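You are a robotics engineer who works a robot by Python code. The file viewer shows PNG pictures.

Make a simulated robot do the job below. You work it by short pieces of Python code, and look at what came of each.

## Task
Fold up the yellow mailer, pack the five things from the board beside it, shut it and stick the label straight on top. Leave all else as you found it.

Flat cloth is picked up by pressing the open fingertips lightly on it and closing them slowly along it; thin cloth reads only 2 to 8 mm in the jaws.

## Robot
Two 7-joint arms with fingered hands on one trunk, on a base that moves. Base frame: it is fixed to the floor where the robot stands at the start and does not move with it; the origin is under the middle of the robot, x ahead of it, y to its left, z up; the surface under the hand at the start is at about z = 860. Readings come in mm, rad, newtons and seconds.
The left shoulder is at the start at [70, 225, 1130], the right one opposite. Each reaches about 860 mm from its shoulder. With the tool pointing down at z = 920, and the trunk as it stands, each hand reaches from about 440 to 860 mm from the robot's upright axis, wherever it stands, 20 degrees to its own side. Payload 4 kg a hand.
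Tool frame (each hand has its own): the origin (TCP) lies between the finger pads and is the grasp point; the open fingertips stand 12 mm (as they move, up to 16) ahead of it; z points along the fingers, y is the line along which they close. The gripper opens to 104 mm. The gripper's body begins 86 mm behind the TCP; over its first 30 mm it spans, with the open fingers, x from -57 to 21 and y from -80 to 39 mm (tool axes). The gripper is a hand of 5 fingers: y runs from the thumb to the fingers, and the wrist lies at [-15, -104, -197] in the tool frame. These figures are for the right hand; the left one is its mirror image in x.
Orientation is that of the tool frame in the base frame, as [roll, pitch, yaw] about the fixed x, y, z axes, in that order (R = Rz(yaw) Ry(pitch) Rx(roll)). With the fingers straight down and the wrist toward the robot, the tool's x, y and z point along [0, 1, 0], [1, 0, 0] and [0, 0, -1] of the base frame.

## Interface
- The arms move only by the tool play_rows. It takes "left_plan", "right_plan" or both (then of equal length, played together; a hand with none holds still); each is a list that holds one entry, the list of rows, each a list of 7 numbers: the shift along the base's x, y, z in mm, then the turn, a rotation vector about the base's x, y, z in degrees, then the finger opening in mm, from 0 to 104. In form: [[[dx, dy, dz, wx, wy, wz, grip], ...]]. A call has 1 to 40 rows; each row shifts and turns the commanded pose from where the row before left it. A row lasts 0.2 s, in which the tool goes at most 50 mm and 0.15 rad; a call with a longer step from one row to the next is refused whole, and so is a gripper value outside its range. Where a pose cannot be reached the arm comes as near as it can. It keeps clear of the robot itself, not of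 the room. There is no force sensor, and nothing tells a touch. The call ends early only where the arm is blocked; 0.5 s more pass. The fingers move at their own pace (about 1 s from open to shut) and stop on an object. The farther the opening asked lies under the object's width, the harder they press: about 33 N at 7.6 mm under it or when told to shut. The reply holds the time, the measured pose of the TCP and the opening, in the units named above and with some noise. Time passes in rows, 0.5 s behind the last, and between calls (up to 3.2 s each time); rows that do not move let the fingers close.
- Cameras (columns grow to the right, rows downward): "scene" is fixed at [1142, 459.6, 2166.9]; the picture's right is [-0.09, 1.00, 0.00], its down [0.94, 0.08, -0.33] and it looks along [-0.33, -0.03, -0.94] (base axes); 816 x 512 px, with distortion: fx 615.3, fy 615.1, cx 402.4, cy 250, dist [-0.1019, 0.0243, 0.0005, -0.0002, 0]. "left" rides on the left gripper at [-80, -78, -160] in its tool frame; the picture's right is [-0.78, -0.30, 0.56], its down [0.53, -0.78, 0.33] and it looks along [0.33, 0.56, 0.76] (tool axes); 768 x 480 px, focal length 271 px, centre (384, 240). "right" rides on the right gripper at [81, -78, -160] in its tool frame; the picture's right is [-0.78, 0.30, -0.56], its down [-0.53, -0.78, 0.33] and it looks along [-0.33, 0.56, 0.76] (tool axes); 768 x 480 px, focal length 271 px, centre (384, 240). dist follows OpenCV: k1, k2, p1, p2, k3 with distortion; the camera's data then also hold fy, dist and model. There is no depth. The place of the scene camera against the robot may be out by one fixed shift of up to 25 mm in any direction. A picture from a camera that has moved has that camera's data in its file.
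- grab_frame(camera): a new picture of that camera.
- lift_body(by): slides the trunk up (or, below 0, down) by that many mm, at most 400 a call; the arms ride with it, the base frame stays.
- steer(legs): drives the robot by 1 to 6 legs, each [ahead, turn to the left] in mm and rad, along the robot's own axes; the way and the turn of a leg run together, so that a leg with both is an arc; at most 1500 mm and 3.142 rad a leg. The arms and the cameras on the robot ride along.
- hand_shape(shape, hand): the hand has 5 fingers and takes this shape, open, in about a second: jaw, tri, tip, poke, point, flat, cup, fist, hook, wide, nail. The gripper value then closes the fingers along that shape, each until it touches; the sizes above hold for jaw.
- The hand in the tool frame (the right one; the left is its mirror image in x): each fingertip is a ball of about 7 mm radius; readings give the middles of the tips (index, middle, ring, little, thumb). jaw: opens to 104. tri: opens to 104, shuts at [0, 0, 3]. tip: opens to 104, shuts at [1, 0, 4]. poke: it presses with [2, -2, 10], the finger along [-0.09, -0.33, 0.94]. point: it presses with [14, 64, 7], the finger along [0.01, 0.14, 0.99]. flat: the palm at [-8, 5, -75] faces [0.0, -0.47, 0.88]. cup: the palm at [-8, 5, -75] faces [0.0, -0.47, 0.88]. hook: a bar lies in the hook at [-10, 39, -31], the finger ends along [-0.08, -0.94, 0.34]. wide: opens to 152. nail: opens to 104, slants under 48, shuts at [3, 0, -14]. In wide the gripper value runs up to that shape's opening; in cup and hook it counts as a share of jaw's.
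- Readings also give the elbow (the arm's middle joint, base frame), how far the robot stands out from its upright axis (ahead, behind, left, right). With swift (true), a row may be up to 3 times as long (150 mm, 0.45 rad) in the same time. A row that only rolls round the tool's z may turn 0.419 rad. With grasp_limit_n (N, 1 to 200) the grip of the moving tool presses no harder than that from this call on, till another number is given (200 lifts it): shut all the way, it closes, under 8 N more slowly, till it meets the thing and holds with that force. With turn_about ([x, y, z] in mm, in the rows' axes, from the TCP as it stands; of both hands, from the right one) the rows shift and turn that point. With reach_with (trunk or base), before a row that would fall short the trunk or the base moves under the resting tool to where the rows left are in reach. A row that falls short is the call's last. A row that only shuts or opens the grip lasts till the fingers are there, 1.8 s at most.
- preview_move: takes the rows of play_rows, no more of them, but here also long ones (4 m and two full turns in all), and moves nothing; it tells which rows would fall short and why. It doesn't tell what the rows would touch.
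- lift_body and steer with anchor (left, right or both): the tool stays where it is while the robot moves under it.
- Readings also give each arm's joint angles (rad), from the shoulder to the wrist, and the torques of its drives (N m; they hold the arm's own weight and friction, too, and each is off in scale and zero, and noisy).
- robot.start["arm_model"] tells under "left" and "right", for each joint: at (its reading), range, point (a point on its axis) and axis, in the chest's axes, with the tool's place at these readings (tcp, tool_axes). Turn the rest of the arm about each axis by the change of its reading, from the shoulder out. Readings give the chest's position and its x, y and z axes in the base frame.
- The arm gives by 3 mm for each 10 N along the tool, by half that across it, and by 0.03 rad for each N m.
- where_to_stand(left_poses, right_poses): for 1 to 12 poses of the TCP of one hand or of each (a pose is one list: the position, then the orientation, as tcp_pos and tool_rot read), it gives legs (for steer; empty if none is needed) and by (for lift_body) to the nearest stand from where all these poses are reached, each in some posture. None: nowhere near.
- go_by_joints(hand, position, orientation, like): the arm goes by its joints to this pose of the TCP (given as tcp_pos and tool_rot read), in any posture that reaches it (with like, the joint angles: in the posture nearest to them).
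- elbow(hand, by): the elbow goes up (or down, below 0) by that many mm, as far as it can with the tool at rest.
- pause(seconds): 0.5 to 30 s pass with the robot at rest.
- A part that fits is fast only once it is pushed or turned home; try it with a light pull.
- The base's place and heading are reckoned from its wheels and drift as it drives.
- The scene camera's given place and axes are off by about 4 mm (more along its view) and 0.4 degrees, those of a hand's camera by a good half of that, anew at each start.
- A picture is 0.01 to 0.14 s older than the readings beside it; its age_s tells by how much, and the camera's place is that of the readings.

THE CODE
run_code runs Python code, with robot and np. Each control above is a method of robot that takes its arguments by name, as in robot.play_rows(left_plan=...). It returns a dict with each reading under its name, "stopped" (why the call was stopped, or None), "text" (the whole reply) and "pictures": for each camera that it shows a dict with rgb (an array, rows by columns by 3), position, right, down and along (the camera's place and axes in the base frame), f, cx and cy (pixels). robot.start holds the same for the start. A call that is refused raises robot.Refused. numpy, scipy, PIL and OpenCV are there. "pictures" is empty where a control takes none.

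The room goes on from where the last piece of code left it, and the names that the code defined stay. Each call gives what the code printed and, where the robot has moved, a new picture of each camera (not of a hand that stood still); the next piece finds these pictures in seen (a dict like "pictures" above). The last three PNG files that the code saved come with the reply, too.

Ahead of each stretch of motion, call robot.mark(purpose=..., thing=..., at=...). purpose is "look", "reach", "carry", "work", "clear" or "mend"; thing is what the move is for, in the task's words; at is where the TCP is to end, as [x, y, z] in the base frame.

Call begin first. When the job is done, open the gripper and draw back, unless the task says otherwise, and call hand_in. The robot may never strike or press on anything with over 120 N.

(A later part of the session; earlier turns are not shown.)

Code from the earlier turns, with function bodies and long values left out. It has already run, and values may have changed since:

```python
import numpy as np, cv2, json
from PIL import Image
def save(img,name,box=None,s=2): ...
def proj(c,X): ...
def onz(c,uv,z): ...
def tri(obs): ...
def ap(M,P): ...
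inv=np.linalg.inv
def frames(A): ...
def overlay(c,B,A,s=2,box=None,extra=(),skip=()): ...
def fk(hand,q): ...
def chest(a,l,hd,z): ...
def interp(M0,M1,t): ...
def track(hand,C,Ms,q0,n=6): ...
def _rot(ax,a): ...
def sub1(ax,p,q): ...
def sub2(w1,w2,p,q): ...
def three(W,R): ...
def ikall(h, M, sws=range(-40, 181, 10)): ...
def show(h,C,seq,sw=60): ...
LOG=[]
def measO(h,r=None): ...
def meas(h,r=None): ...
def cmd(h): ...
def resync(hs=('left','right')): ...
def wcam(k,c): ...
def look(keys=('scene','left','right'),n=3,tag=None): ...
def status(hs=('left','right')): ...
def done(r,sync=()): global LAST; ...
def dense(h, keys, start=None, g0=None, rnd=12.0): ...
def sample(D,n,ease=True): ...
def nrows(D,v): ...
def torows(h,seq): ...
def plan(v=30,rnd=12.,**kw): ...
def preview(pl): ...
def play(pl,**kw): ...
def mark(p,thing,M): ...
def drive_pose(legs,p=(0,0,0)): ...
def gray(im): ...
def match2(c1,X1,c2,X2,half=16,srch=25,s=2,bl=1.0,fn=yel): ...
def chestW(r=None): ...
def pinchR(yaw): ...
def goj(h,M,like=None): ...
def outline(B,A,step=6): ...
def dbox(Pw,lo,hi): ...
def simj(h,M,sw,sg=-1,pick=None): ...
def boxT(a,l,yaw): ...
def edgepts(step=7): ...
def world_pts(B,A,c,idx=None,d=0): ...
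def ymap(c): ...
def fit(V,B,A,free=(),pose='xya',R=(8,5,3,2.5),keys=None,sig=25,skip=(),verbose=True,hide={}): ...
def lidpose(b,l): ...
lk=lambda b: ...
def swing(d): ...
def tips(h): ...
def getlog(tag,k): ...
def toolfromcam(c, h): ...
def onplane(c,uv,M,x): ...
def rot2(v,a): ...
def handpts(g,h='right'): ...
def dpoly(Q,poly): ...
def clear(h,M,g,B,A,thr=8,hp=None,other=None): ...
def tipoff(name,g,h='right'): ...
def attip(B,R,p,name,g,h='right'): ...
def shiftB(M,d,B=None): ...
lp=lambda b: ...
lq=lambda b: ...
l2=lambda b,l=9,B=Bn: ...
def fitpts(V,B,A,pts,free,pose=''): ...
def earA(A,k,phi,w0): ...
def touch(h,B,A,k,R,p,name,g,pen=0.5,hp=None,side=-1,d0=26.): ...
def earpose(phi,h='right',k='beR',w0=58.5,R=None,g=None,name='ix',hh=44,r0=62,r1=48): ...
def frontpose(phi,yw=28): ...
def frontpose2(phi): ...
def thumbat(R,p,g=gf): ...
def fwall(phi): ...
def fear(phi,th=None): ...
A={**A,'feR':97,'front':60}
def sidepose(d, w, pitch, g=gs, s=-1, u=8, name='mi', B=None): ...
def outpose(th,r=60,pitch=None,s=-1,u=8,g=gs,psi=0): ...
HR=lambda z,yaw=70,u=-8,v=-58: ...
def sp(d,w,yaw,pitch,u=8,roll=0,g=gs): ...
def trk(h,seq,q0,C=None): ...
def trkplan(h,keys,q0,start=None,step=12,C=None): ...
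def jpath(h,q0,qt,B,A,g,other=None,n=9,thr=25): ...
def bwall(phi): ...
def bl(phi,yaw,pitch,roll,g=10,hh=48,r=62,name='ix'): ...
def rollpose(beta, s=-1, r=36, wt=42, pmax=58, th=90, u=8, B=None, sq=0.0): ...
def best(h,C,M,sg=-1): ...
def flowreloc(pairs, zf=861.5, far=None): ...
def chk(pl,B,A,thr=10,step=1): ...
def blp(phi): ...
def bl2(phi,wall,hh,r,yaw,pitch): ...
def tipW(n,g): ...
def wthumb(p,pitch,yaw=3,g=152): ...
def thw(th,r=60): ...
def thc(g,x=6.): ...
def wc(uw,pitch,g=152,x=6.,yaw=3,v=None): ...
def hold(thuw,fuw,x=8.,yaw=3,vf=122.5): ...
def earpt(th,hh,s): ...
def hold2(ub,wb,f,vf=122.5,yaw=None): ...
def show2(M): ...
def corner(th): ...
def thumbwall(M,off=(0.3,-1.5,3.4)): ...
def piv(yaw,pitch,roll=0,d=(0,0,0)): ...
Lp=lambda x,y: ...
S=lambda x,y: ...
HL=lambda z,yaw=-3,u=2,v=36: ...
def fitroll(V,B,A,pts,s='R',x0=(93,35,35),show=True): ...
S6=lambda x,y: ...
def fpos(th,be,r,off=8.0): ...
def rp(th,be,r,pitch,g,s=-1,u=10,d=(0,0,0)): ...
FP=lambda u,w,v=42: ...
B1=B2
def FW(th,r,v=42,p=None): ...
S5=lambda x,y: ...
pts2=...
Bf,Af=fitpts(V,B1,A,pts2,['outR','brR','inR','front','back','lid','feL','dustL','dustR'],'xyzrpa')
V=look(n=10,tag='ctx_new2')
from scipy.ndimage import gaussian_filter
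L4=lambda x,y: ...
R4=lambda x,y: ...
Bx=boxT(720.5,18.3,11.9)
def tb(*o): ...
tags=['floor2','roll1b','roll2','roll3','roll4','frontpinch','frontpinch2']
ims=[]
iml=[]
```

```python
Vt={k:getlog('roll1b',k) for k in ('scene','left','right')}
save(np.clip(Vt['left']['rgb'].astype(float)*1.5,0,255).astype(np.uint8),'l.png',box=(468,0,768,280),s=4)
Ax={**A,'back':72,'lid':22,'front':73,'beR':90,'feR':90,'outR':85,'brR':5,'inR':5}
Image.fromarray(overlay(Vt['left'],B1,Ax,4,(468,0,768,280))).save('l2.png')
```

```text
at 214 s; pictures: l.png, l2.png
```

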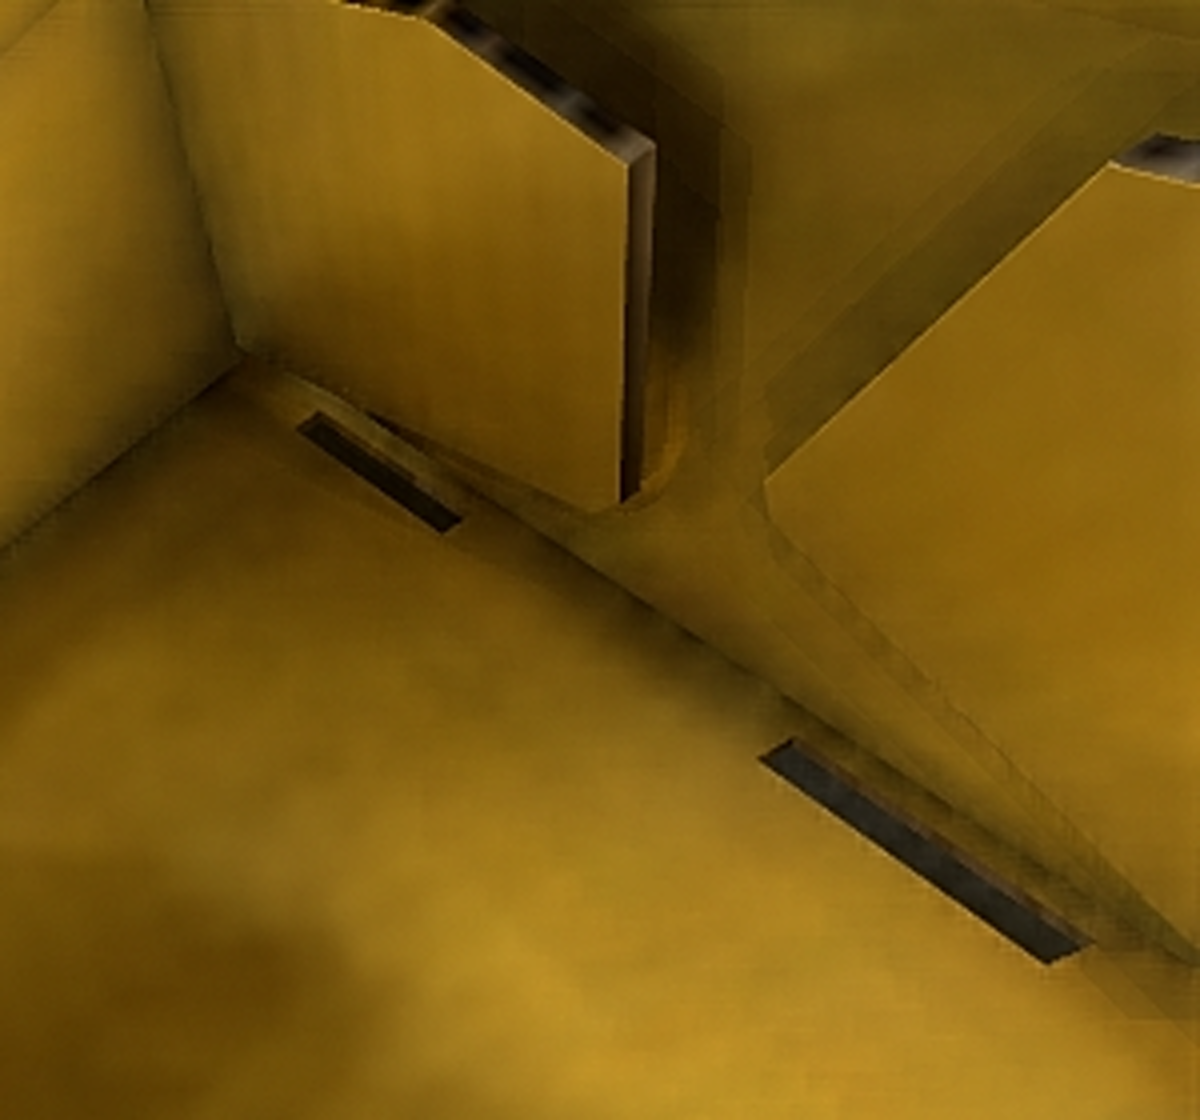

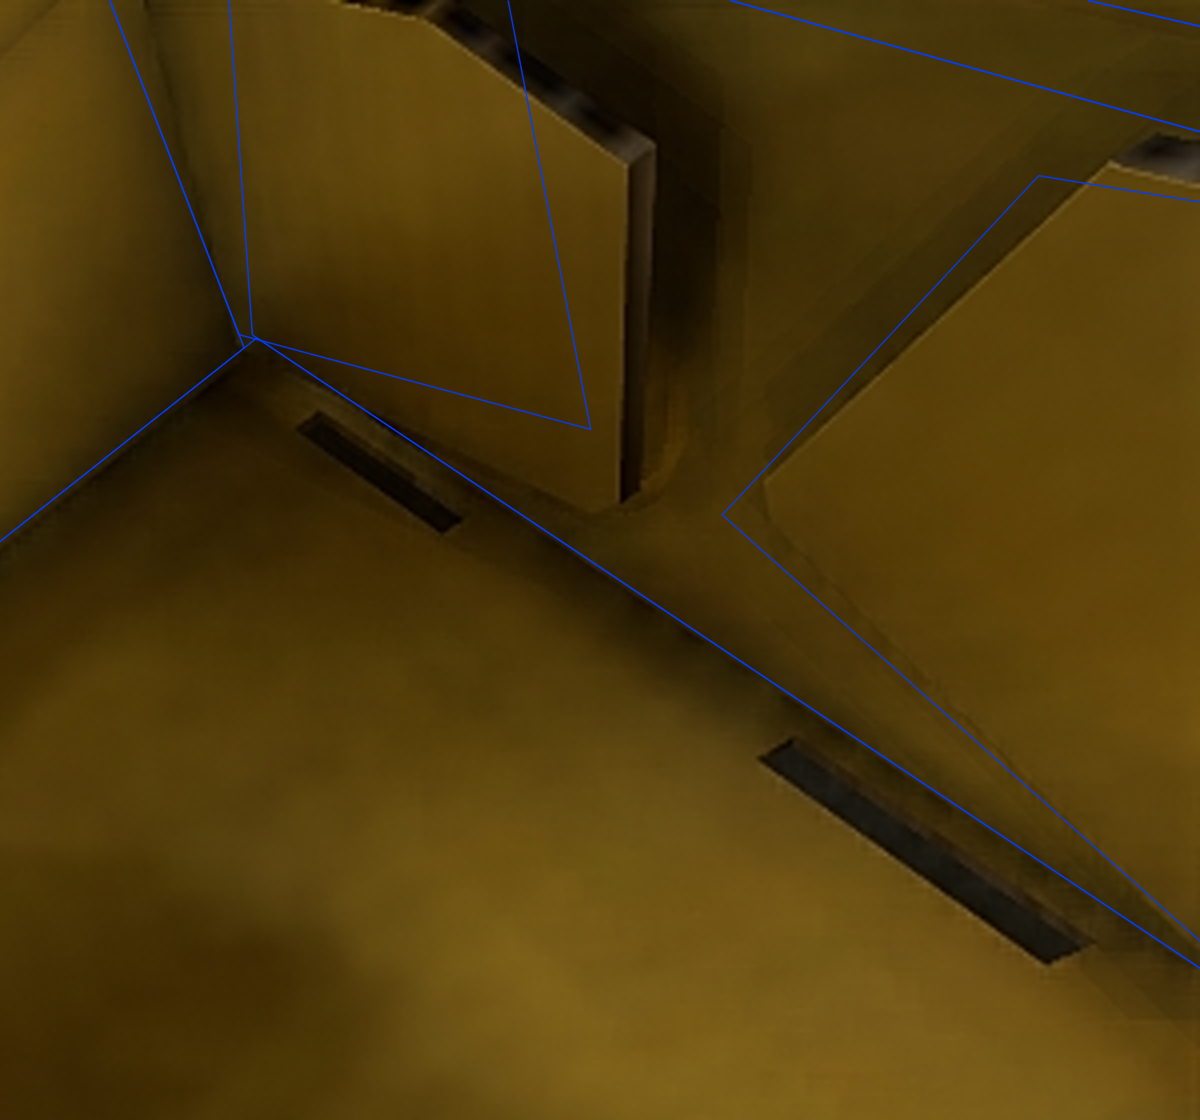

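```python
im=V['scene']['rgb'].astype(float)[170:310,240:440]
g=im[...,0]*0.6+im[...,1]*0.4
gg=np.log(g+5); gg=gg-gaussian_filter(gg,6)*0.8
gg=np.clip((gg-np.median(gg))/0.25*127+110,0,255).astype(np.uint8)
save(gg,'s.png',s=7)
pts3=[p for p in pts2 if not(p[0]=='scene' and p[1]=='back')]+[('scene','base',(86,-128.7),S5(465,864))]
Bf,Af=fitpts(V,B1,A,pts3,['outR','brR','inR','front','back','lid','feL','dustL','dustR'],'xyzrpa')
Image.fromarray(overlay(V['scene'],Bf,Af,7,(240,170,440,310))).save('s2.png')
Image.fromarray(overlay(V['left'],Bf,Af,1.5)).save('l.png')
```

```text
box [720.4  18.3 863.4] rpy [-0.1  0.5 11.8] {'outR': 87.0, 'brR': 57.9, 'inR': 4.4, 'front': 85.7, 'back': 68.9, 'lid': 26.8, 'feL': 6.2, 'dustL': -0.4, 'dustR': 6.2} res [-3.5 -1.1  2.5  1.6  4.8 -0.5 -0.5  0.1  0.2  1.5  1.5  0.5 -1.5  0.2 -0.1  0.1 -1.8  2.1 -2.5 -1.1 -1.6 -2.4  0.1 -0.  -0.7  0.9 -0.7 -1.9  2.1 -0.8 -2.9  1.4  2.4  0.5  0.3 -0.7 -0.4 -0.1]
at 214 s; pictures: s.png, s2.png, l.png
```

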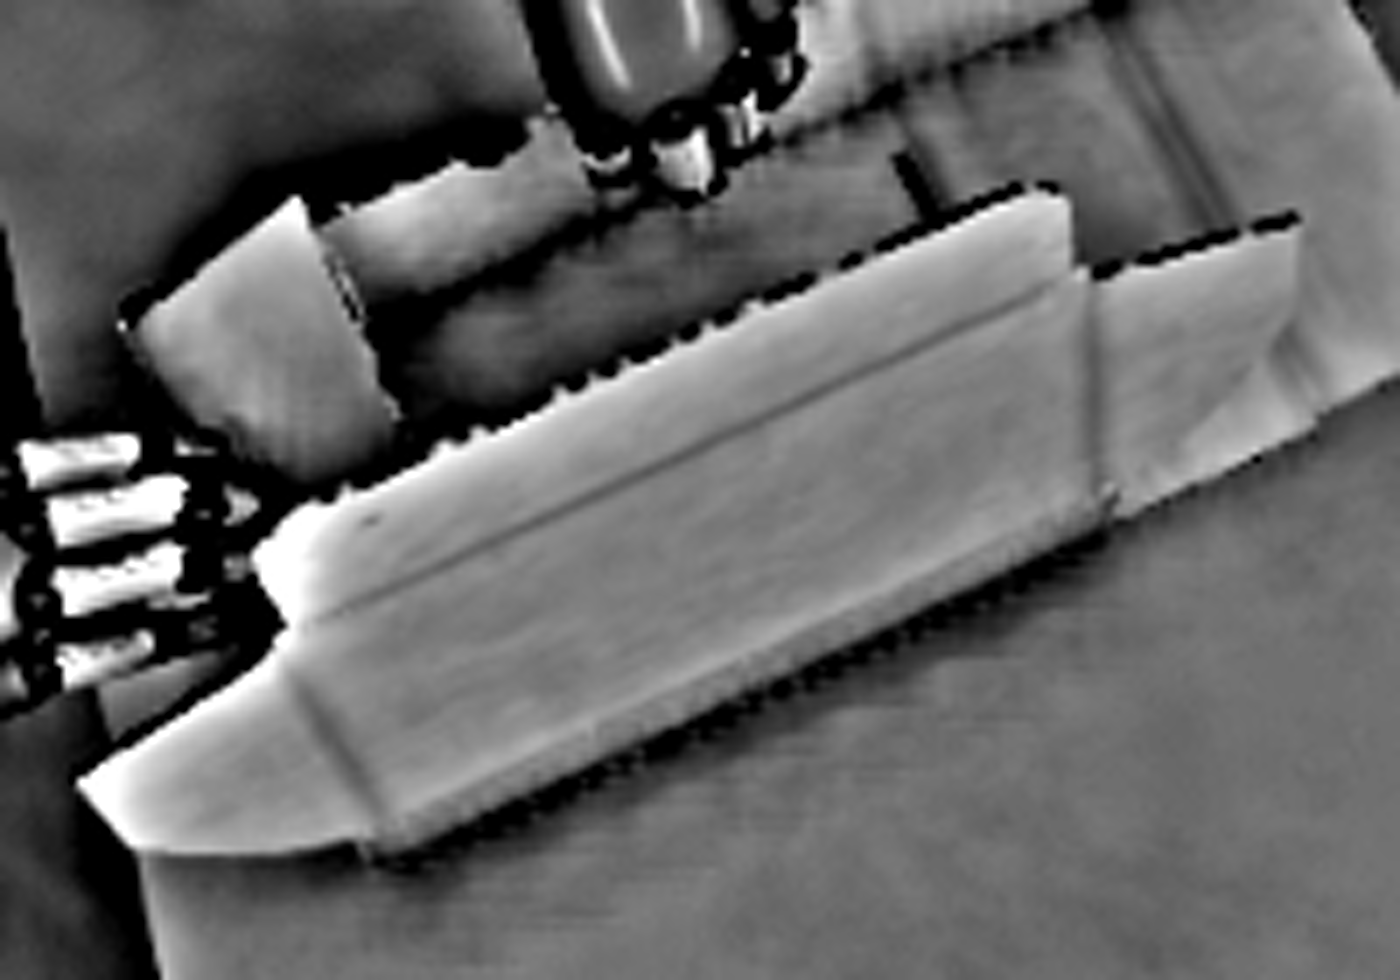

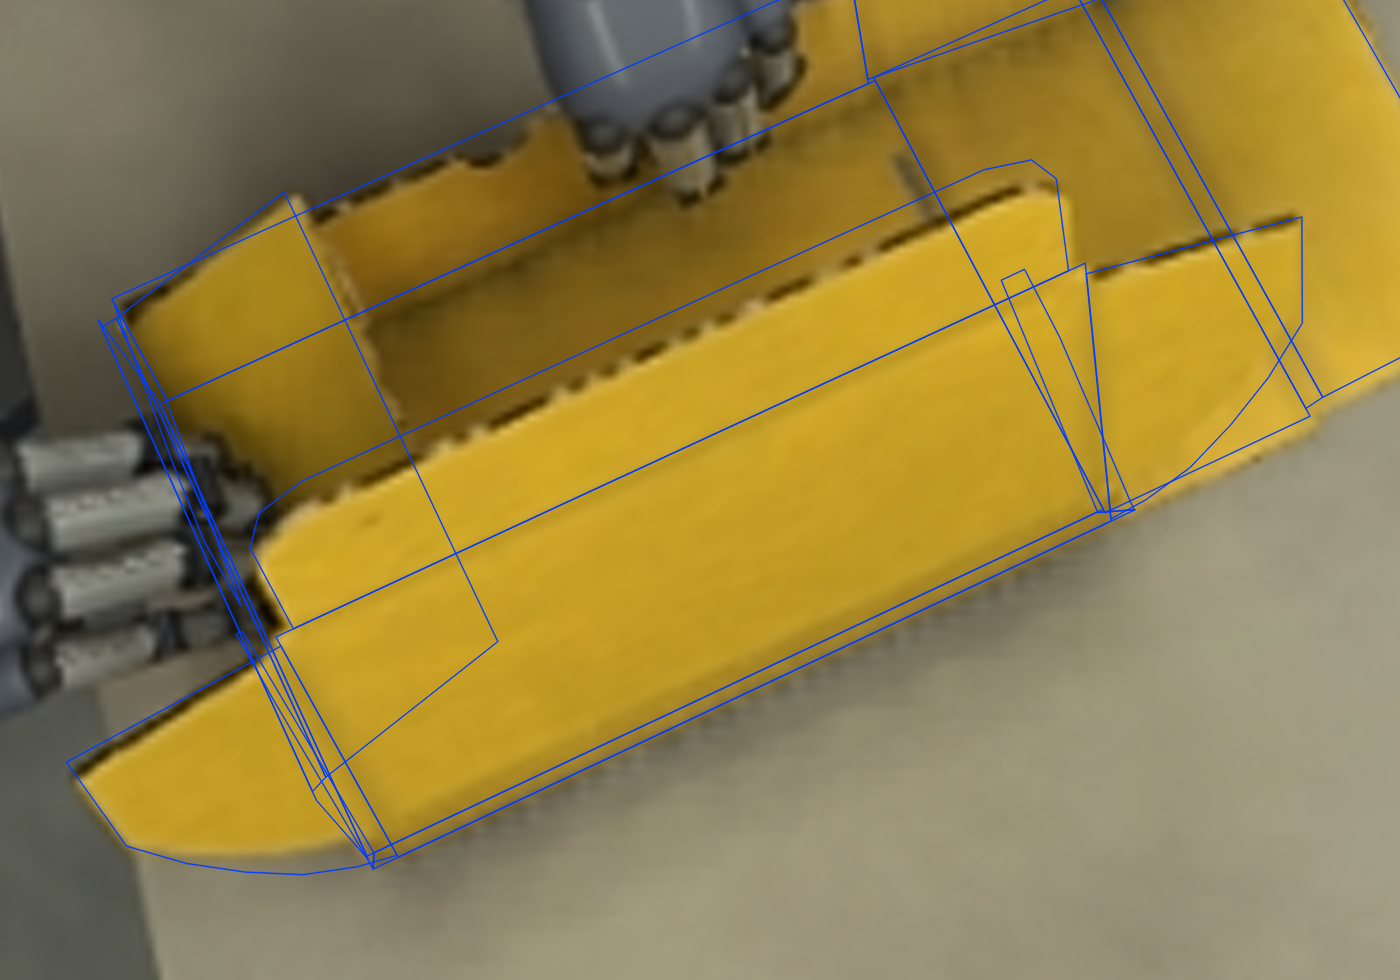

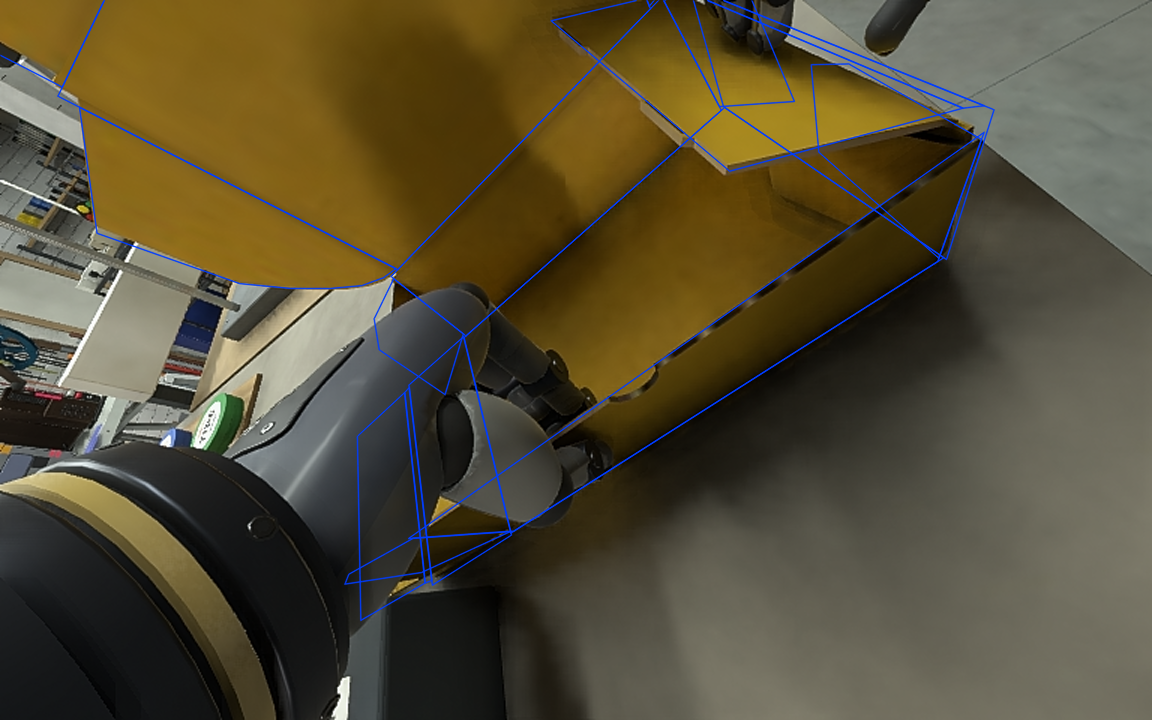

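```python
B1=boxT(721.0,18.3,11.9)
A.update(back=80,lid=13,front=86,feR=106,outR=91,brR=50,inR=8,dustR=6)
Mr0=cmd('right'); Ml0=cmd('left')
kr=[(shiftB(Mr0,(0,-8,-1),B1),50),(shiftB(Mr0,(0,-9,-1),B1),50)]
kl=[(shiftB(Ml0,(0,0,-4),B1),0),(shiftB(Ml0,(4.2,0,-4),B1),0)]
pl={'right':[(interp(Mr0,kr[0][0],t),50) for t in (0.4,0.8,1)]+[(kr[1][0],50)]*3,
    'left':[(interp(Ml0,kl[0][0],t),0) for t in (0.4,0.8,1)]+[(interp(kl[0][0],kl[1][0],t),0) for t in (0.4,0.8,1)]}
mark('work','yellow mailer: front wall upright, right side wall',kl[1][0])
play(pl); status()
V=look(n=6,tag='front90')
def enh(c,box,s,sig=12,k=0.35):
    im=c['rgb'].astype(float)[box[1]:box[3],box[0]:box[2]]; g=im[...,0]*0.6+im[...,1]*0.4
    gg=np.log(gaussian_filter(g,0.6)+5); gg=gg-gaussian_filter(gg,sig)*0.85
    return cv2.resize(np.clip((gg-np.median(gg))/k*127+127,0,255).astype(np.uint8),None,fx=s,fy=s,interpolation=cv2.INTER_CUBIC)
Image.fromarray(enh(V['left'],(380,0,680,220),4)).save('l.png')
save(np.clip(V['right']['rgb'].astype(float)*1.8,0,255).astype(np.uint8),'r.png',box=(200,130,500,400),s=4)
print('tips R',ap(inv(B1),np.array(tips('right'))).round(1)); print('tips L',ap(inv(B1),np.array(tips('left'))).round(1))
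```

```text
t 215.3 stopped None
left T [635.9  40.5 905.3] err [-0.5 -1.6  4.6] rot err [-0.2 -0.8  0. ] grip 0.0 q [ 0.88  0.8  -0.72  1.81  0.86 -1.38  0.49] elbow [253. 130. 992.]
right T [ 741.  -129.5  935.7] err [-2.9  2.2  0.6] rot err [0.2 0.  0.2] grip 50.0 q [ 0.94  0.32 -0.77  1.2   1.94 -0.91 -1.13] elbow [ 586. -565.  959.]
tips R [[ -15.6 -121.4   92.8]
 [   2.2 -123.1   92.9]
 [  17.8 -126.    96.1]
 [  31.5 -134.8  106.6]
 [ -11.8 -171.4   49.4]]
tips L [[-78.7  34.4  41.1]
 [-78.3  49.8  40.2]
 [-77.6  66.2  43.8]
 [-74.5  81.7  56.2]
 [-89.5  39.6  41.6]]
at 215 s; pictures: scene, right, l.png, r.png
```

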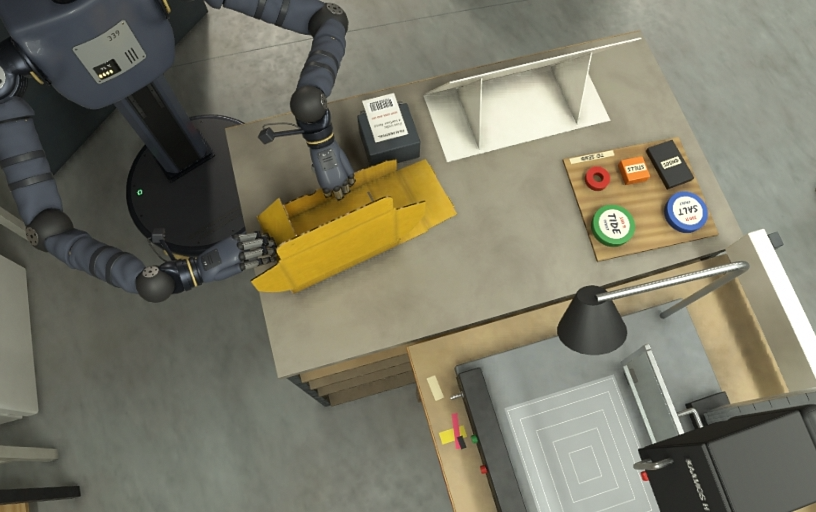

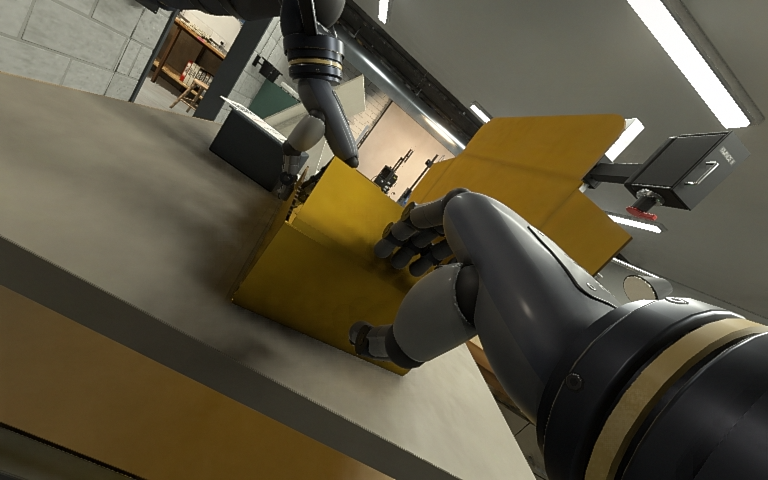

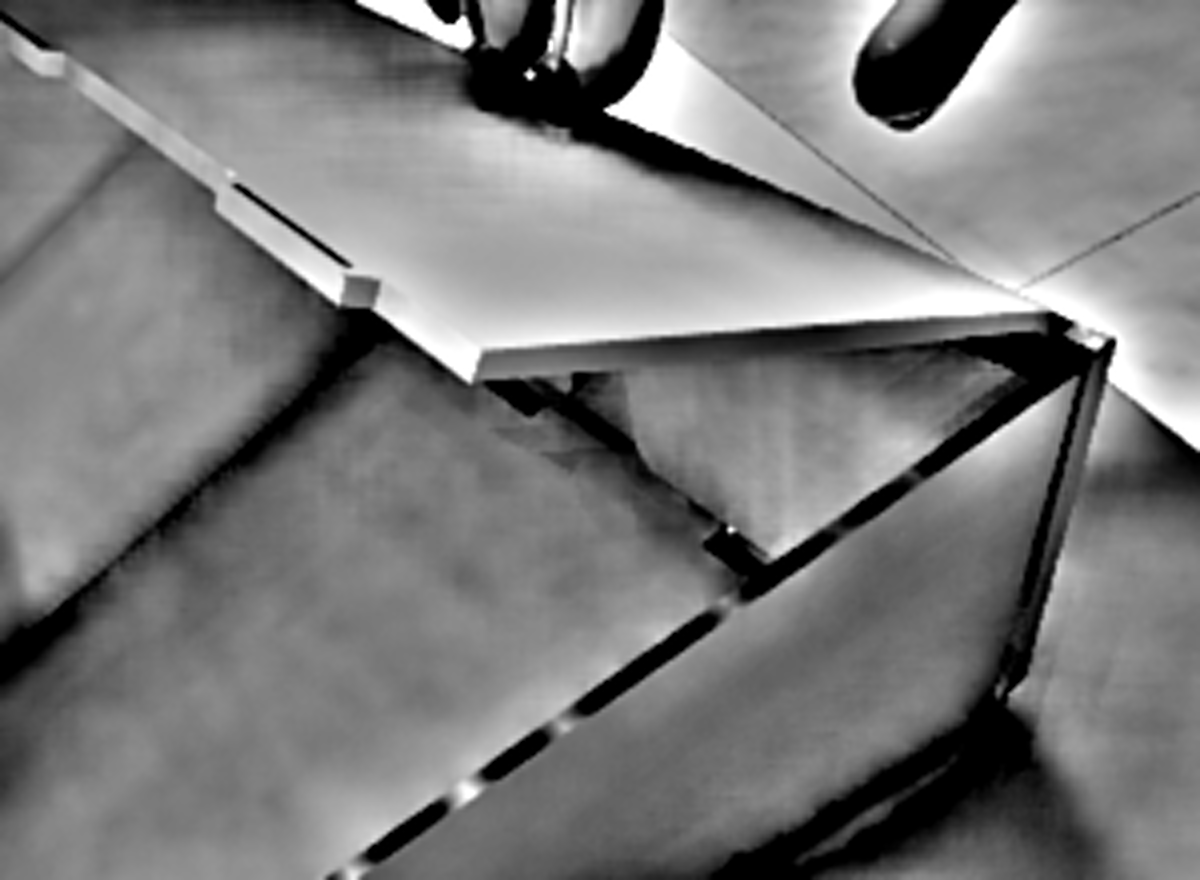

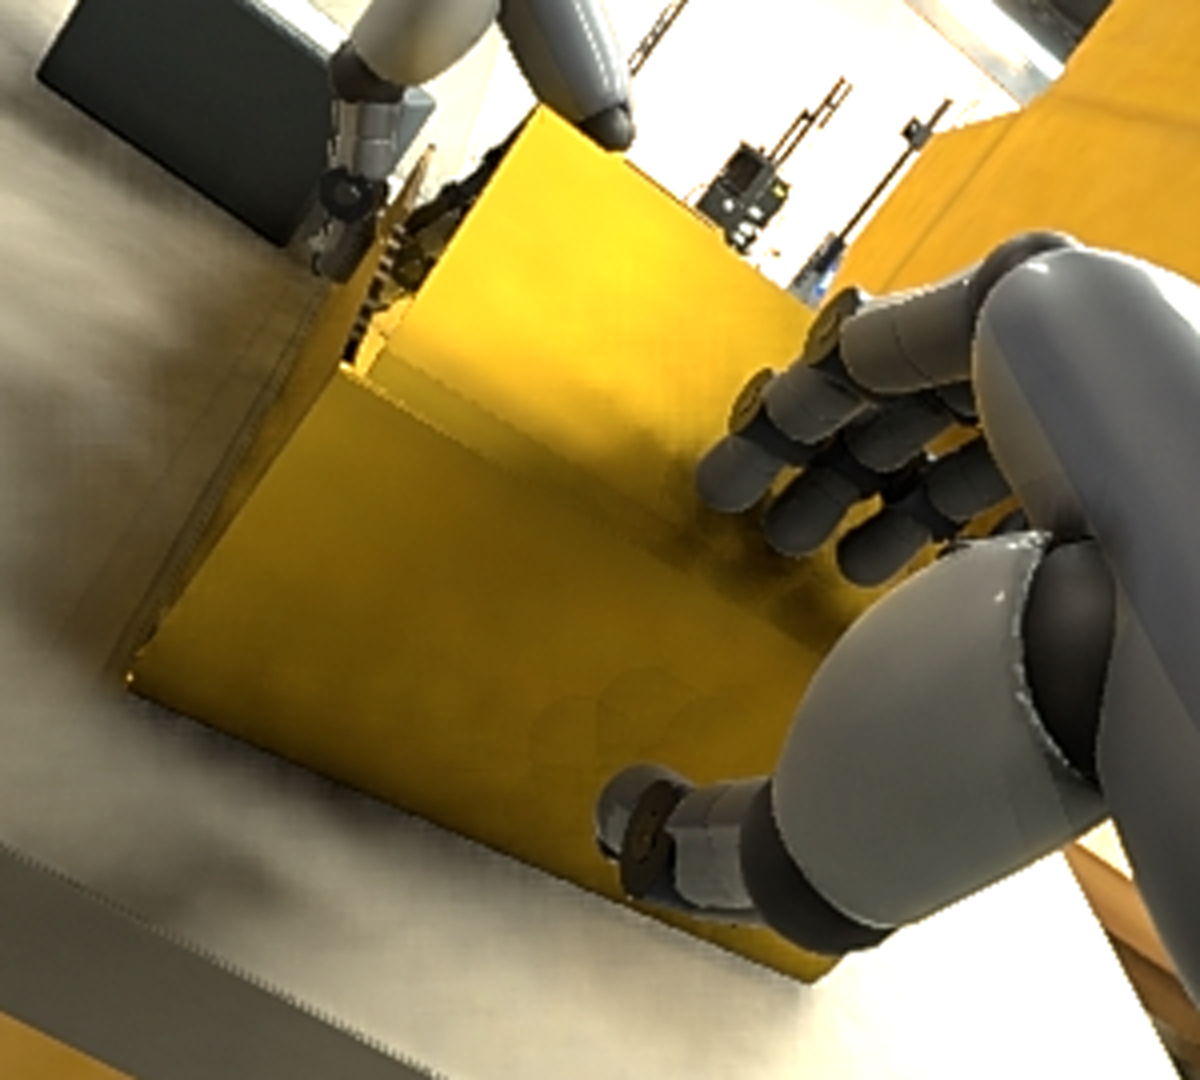

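```python
Bx=B1
print('outer top front',tb(('left',L4(1113,342)),('right',R4(342,368))))
print('inner hinge front',tb(('left',L4(1048,313)),('right',R4(387,342))))
print('inner free front',tb(('left',L4(482,348)),('right',R4(541,106))))
print('outer bottom front',tb(('left',L4(1022,680)),('right',R4(128,688))))
print('outer bottom front',ap(inv(Bx),onz(V['right'],R4(128,688),861)).round(1),' back',ap(inv(Bx),onz(V['right'],R4(812,982),861)).round(1))
print('slot front, far end',ap(inv(Bx),onz(V['left'],L4(716,536),862.5)).round(1),'slot back near end',ap(inv(Bx),onz(V['left'],L4(540,408),862.5)).round(1))
print('ear tip bottom',ap(inv(Bx),onz(V['left'],L4(645,465),866)).round(1))
for be in (55,70,90,110,130,150,165,180):
    M,g,p=rollpose(be,r=33,th=90); print(be,ap(inv(B1),M[:3,3]).round(1),round(g,1),round(p,1),clear('right',M,g,B1,{**A,'front':90,'feR':90,'outR':90,'brR':be/2,'inR':be/2},8,other=('left',meas('left'),0)))
print(ap(inv(B1),cmd('right')[:3,3]).round(1))
```

```text
outer top front (array([ -86.3, -128.8,   74.6]), array([[0.1, 0.1],
       [0.1, 0. ]]))
inner hinge front (array([ -82.4, -124.3,   81. ]), array([[-0.2, -0.2],
       [-0.2, -0. ]]))
inner free front (array([-78.8, -71.4, 125.4]), array([[ 0.2,  0.3],
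       [ 0.2, -0. ]]))
outer bottom front (array([ -85. , -131.2,    3.3]), array([[0.6, 0.4],
       [0.6, 0.1]]))
outer bottom front [ -85.  -126.9   -0.2]  back [  83.7 -127.6   -0.2]
slot front, far end [ -27.7 -123.4    1.3] slot back near end [  26.8 -123.7    1.3]
ear tip bottom [  -6.3 -124.8    4.8]
55 [  -3.  -127.5   81.4] 53.0 58 feR:thT6 outR:thT3 inR:miT0
70 [  -3.  -122.4   76. ] 53.0 54.2 feR:thT3 beR:thT7 outR:thT0 inR:miT0
90 [  -3.  -119.1   70.3] 50.0 44.1 feR:thT4 beR:thT7 outR:thT1 inR:miT0
110 [  -3.  -117.2   64.7] 43.2 34.0 feR:thT3 beR:thT7 outR:thT1 inR:miT0
130 [  -3.  -117.2   58.8] 34.9 23.8 feR:thT3 beR:thT7 outR:thT1 inR:miT0
150 [  -3.  -119.1   53.2] 25.3 13.6 feR:thT3 beR:thT7 outR:thT0 inR:miT0
165 [  -3.  -121.6   49.6] 17.4 5.8 feR:thT3 beR:thT7 outR:thT0 inR:miT0
180 [  -3.  -124.9   46.6] 9.0 -2.1 feR:thT3 beR:thT7 outR:thT0 brR:thM8 inR:miT0
[  -9.6 -152.2   73.9]
at 215 s; pictures: none, as the robot has not moved
```

```python
A.update(front=90,feR=90,outR=90,brR=34,inR=16)
def rk(be,r,extra=3.5,d=(0,-1,0),th=90,s=-1):
    M,g,p=rollpose(be,r=r,th=th,s=s); g=g+extra
    return rp(th,be,r,min(p,52),g,s=s,u=8,d=d),g
keys=[rk(47,24,3),rk(49,36,3)]+[rk(b,r) for b,r in ((60,36),(75,35),(90,34.5),(105,34),(118,33))]
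for (M,g),be in zip(keys,(50,50,60,75,90,105,118)): print(ap(inv(B1),M[:3,3]).round(1),round(g,1),clear('right',M,g,B1,{**A,'brR':min(be*0.68,60),'inR':be-min(be*0.68,60)},8))
pl=plan(v=10,rnd=5,right=keys); print(len(pl['right'])); print(preview(pl))
```

```text
[  -3.  -141.5   80.6] 53.1 inR:miT3
[  -3.  -132.4   86.9] 56.0 inR:miT2
[  -3.  -126.8   81.7] 56.5 outR:thT7 inR:miT1
[  -3.  -122.    73.6] 56.5 feR:thT5 beR:thT7 outR:thT3 inR:miT1
[  -3.  -120.6   68.8] 54.6 feR:thT7 beR:thT8 outR:thT5 inR:miT1
[  -3.  -119.5   64.7] 49.2 feR:thT7 outR:thT5 inR:miT-0
[  -3.  -119.7   61.2] 43.6 feR:thT8 outR:thT5 inR:miT-1
18
18 rows: every row is in reach
right fingertips at the last pose, as now bent (base frame): [[703.0, 187.0, 935.0], [718.0, 196.0, 935.0], [732.0, 203.0, 939.0], [747.0, 207.0, 950.0], [738.0, 142.0, 904.0]]
{'stopped': None, 'text': 'every row is in reach\nright fingertips at the last pose, as now bent (base frame): [[703.0, 187.0, 935.0], [718.0, 196.0, 935.0], [732.0, 203.0, 939.0], [747.0, 207.0, 950.0], [738.0, 142.0, 904.0]]', 'every row is in reach': '', 'right fingertips at the last pose, as now bent (base frame)': [[703.0, 187.0, 935.0], [718.0, 196.0, 935.0], [732.0, 203.0, 939.0], [747.0, 207.0, 950.0], [738.0, 142.0, 904.0]], 'pictures': {}}
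at 215 s; pictures: scene
```

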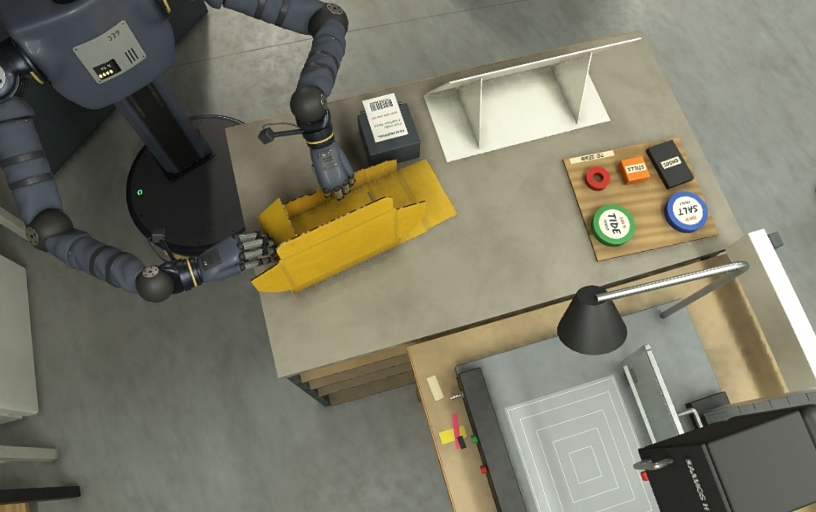

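```python
def rk(be,r,p,g=58,d=(0,-1,0),th=90,s=-1): return rp(th,be,r,p,g,s=s,u=8,d=d),g
spec=((47,24,46),(48,36,50),(60,36,51),(75,35,49),(90,34.5,43),(105,34,36),(118,33,30))
keys=[rk(*x) for x in spec]
for (M,g),x in zip(keys,spec):
    be=max(x[0],50); print(ap(inv(B1),M[:3,3]).round(1),round(g,1),clear('right',M,g,B1,{**A,'brR':min(be*0.68,60),'inR':be-min(be*0.68,60)},10))
pl=plan(v=10,rnd=5,right=keys)
pl['right']=[(M,58) for M,g in pl['right']]
print(len(pl['right']))
mark('work','yellow mailer: roll the right inner wall in',keys[-1][0])
play(pl); status()
V=look(n=4,tag='roll5')
save(V['left']['rgb'],'l.png',box=(330,0,730,260),s=3)
save(np.clip(V['right']['rgb'].astype(float)*1.5,0,255).astype(np.uint8),'r.png',box=(150,100,600,420),s=2.5)
save(V['scene']['rgb'],'s.png',box=(200,120,480,330),s=4)
print('tips R',ap(inv(B1),np.array(tips('right'))).round(1))
```

```text
[  -3.  -145.3   81.7] 58 inR:miT3
[  -3.  -134.4   87.5] 58 inR:miT3
[  -3.  -127.6   81.5] 58 outR:thT9 inR:miT1
[  -3.  -123.1   73.9] 58 feR:thT8 beR:thT9 outR:thT5 inR:miT1
[  -3.  -121.9   67.7] 58 feR:thT10 beR:thT9 outR:thT7 inR:miT1
[  -3. -123.   62.] 58 inR:miT-0
[  -3.  -126.    57.6] 58 inR:miT-1
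16
t 218.8 stopped None
left T [636.6  40.5 905.2] err [ 0.1 -1.3  4.5] rot err [-0.2 -0.8  0.2] grip 0.0 q [ 0.89  0.8  -0.72  1.81  0.86 -1.38  0.49] elbow [255. 129. 991.]
right T [ 743.6 -101.3  920.3] err [-1.9  3.8  1.5] rot err [ 0.5 -0.  -0.1] grip 58.5 q [ 1.11  0.23 -0.92  1.03  1.85 -1.   -1.05] elbow [ 606. -524.  995.]
tips R [[  -9.4  -89.5   74. ]
 [   8.2  -87.5   74. ]
 [  24.2  -90.6   77.4]
 [  39.1  -94.4   89.4]
 [  -2.  -152.    38.6]]
at 219 s; pictures: scene, right, l.png, r.png, s.png
```

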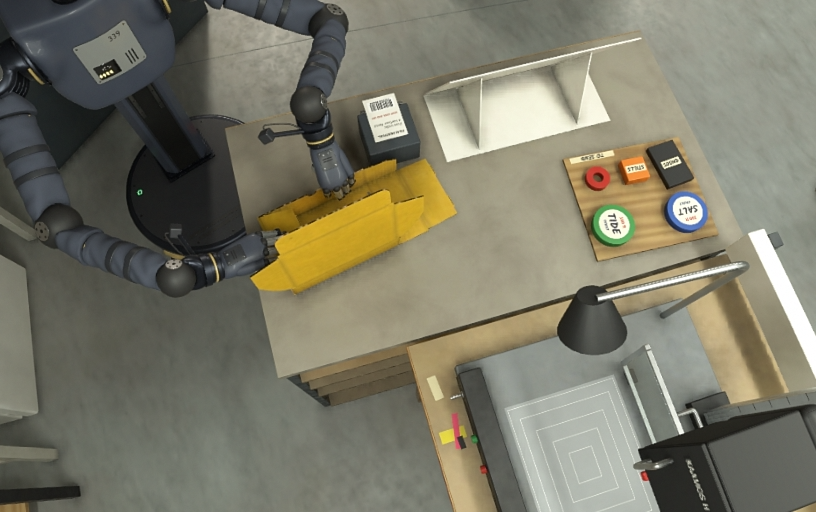

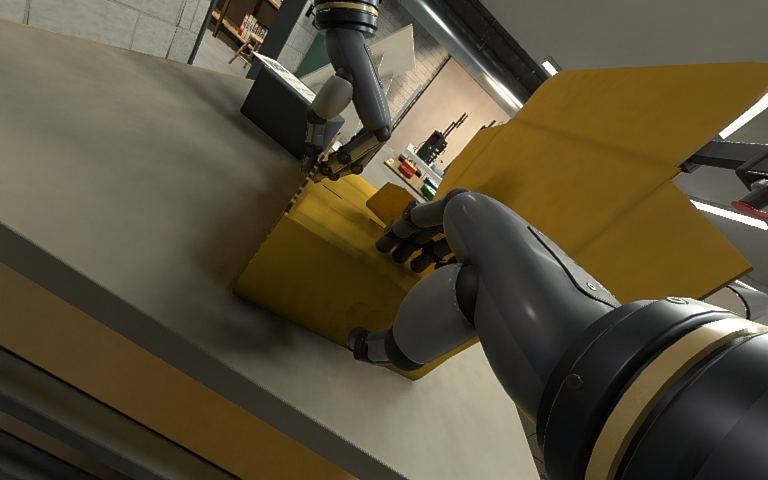

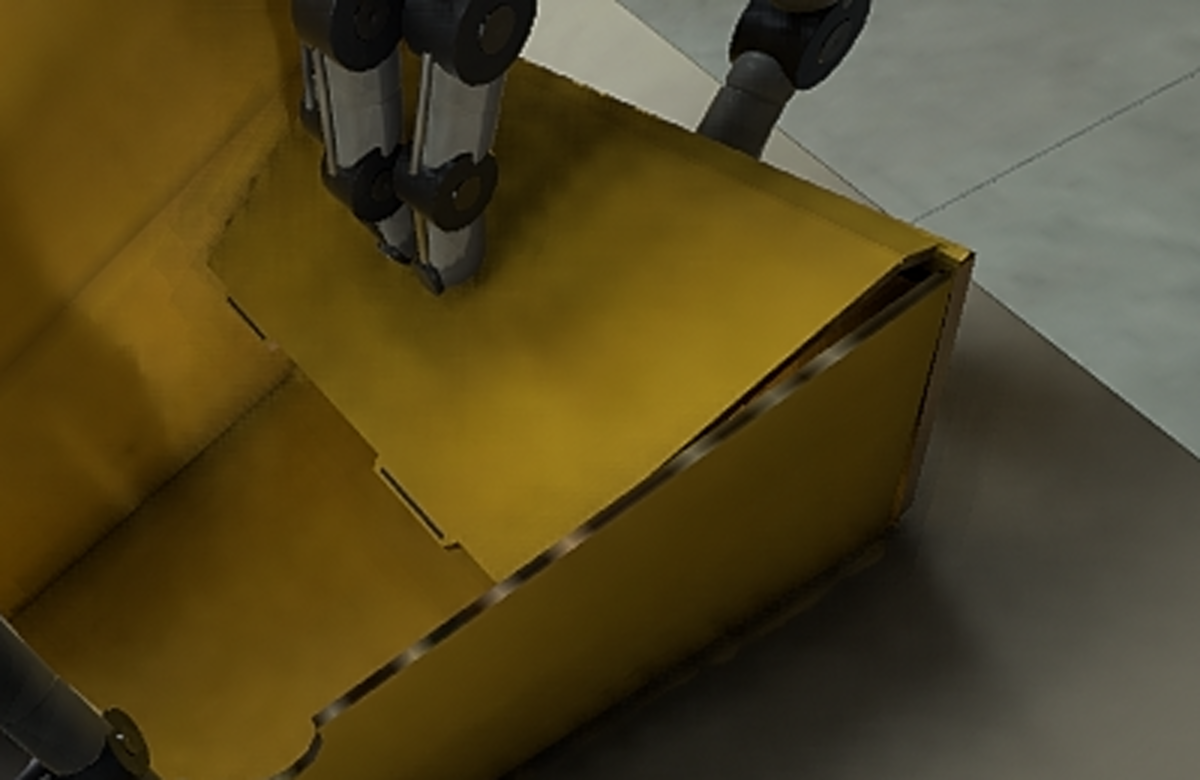

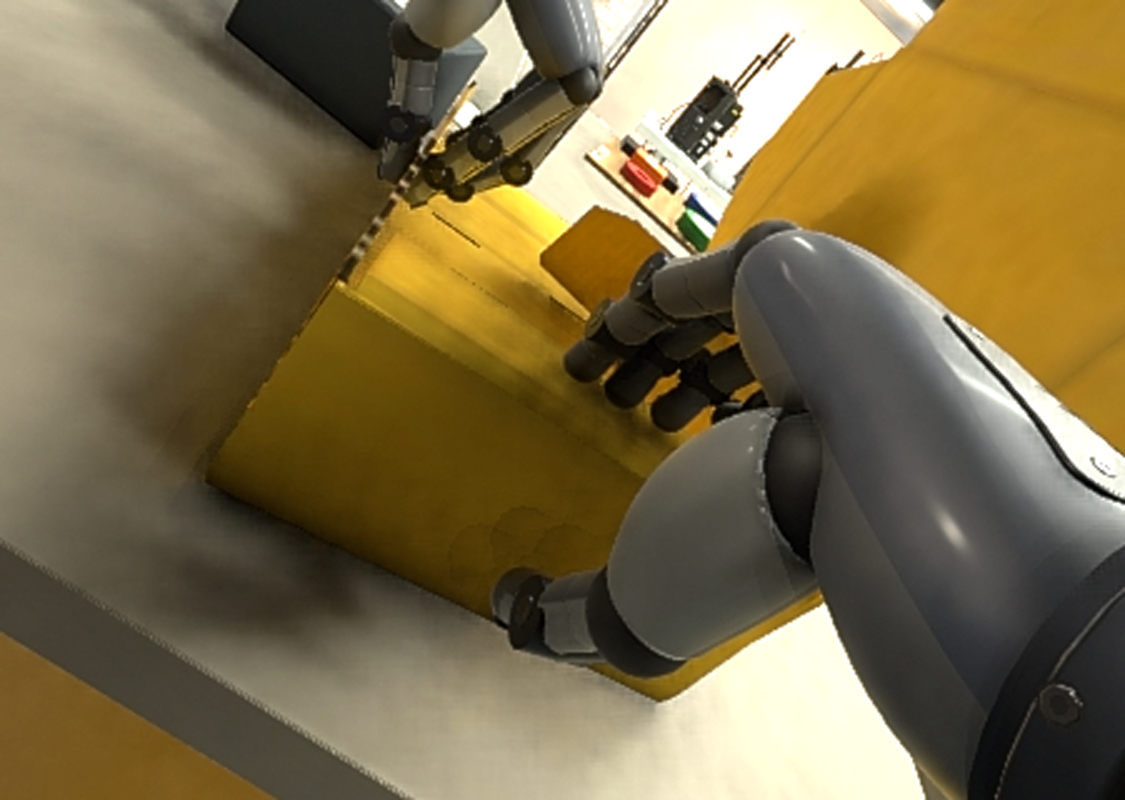

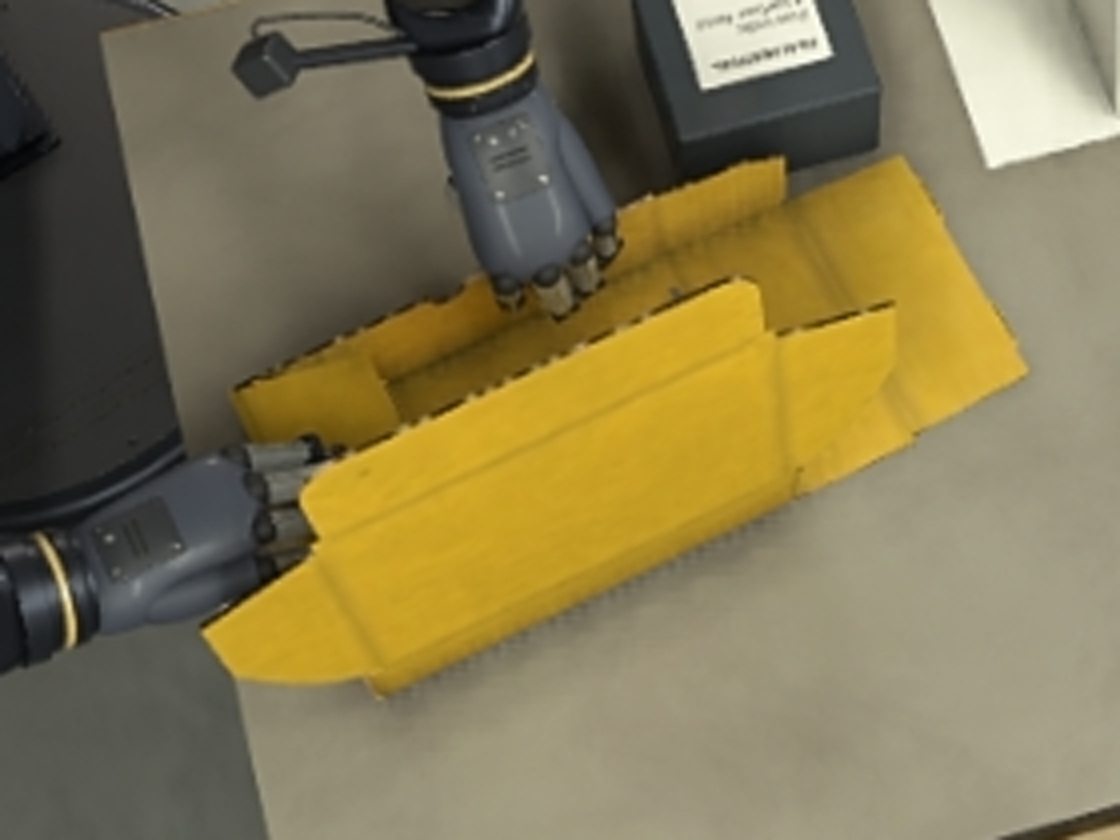

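```python
print(ap(inv(meas('right')),np.array(tips('right'))).round(1)); print(tipoff('mi',58,'right'),tipoff('mi',9,'right'))
spec=((130,34,28),(143,35,25))
keys=[rk(*x) for x in spec]
for (M,g),x in zip(keys,spec):
    be=x[0]-6; print(ap(inv(B1),M[:3,3]).round(1),round(g,1),clear('right',M,g,B1,{**A,'back':88,'brR':be/2,'inR':be/2},12))
pl=plan(v=6,rnd=5,right=keys); pl['right']=[(M,58) for M,g in pl['right']]
print(len(pl['right']))
mark('work','yellow mailer: roll the right inner wall in',keys[-1][0])
play(pl); status()
V=look(n=4,tag='roll6')
save(V['left']['rgb'],'l.png',box=(330,0,730,260),s=3)
save(np.clip(V['right']['rgb'].astype(float)*1.5,0,255).astype(np.uint8),'r.png',box=(150,100,600,420),s=2.5)
print('tips R',ap(inv(B1),np.array(tips('right'))).round(1)); print(ap(inv(meas('right')),np.array(tips('right'))).round(1)); print(ap(inv(B1),meas('right')[:3,3]).round(1))
```

```text
[[  6.8  35.4   3.4]
 [-10.8  37.1   4.5]
 [-26.8  36.1   0.1]
 [-41.8  38.8 -12.1]
 [ -0.5 -36.5   2.3]]
[-11.          36.           7.45340237] [-11.          11.5          5.10669379]
[  -3.  -127.7   50.9] 58 brR:ixM12 inR:miT-5
[  -3.  -131.7   44.6] 58 outR:liM12 brR:liM6 inR:miT-5
6
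t 220.6 stopped None
left T [636.6  40.3 905.1] err [ 0.2 -1.5  4.4] rot err [-0.2 -0.8  0.2] grip 0.0 q [ 0.89  0.8  -0.72  1.81  0.86 -1.38  0.49] elbow [255. 129. 991.]
right T [ 744.1 -106.7  908.1] err [-2.6  3.8  2.3] rot err [0.6 0.3 0. ] grip 57.0 q [ 1.13  0.23 -0.96  1.02  1.8  -1.02 -1.01] elbow [ 606. -527. 1004.]
tips R [[ -10.   -93.7   59.1]
 [   7.8  -94.6   57.8]
 [  23.6  -94.5   62.5]
 [  38.5  -97.3   74.6]
 [  -2.7 -159.    29. ]]
[[  6.8  35.4   3.4]
 [-11.   34.    4.2]
 [-26.8  36.1   0.1]
 [-41.8  38.8 -12.1]
 [ -0.5 -36.5   2.3]]
[  -3.2 -127.1   46.9]
at 221 s; pictures: scene, right, l.png, r.png
```

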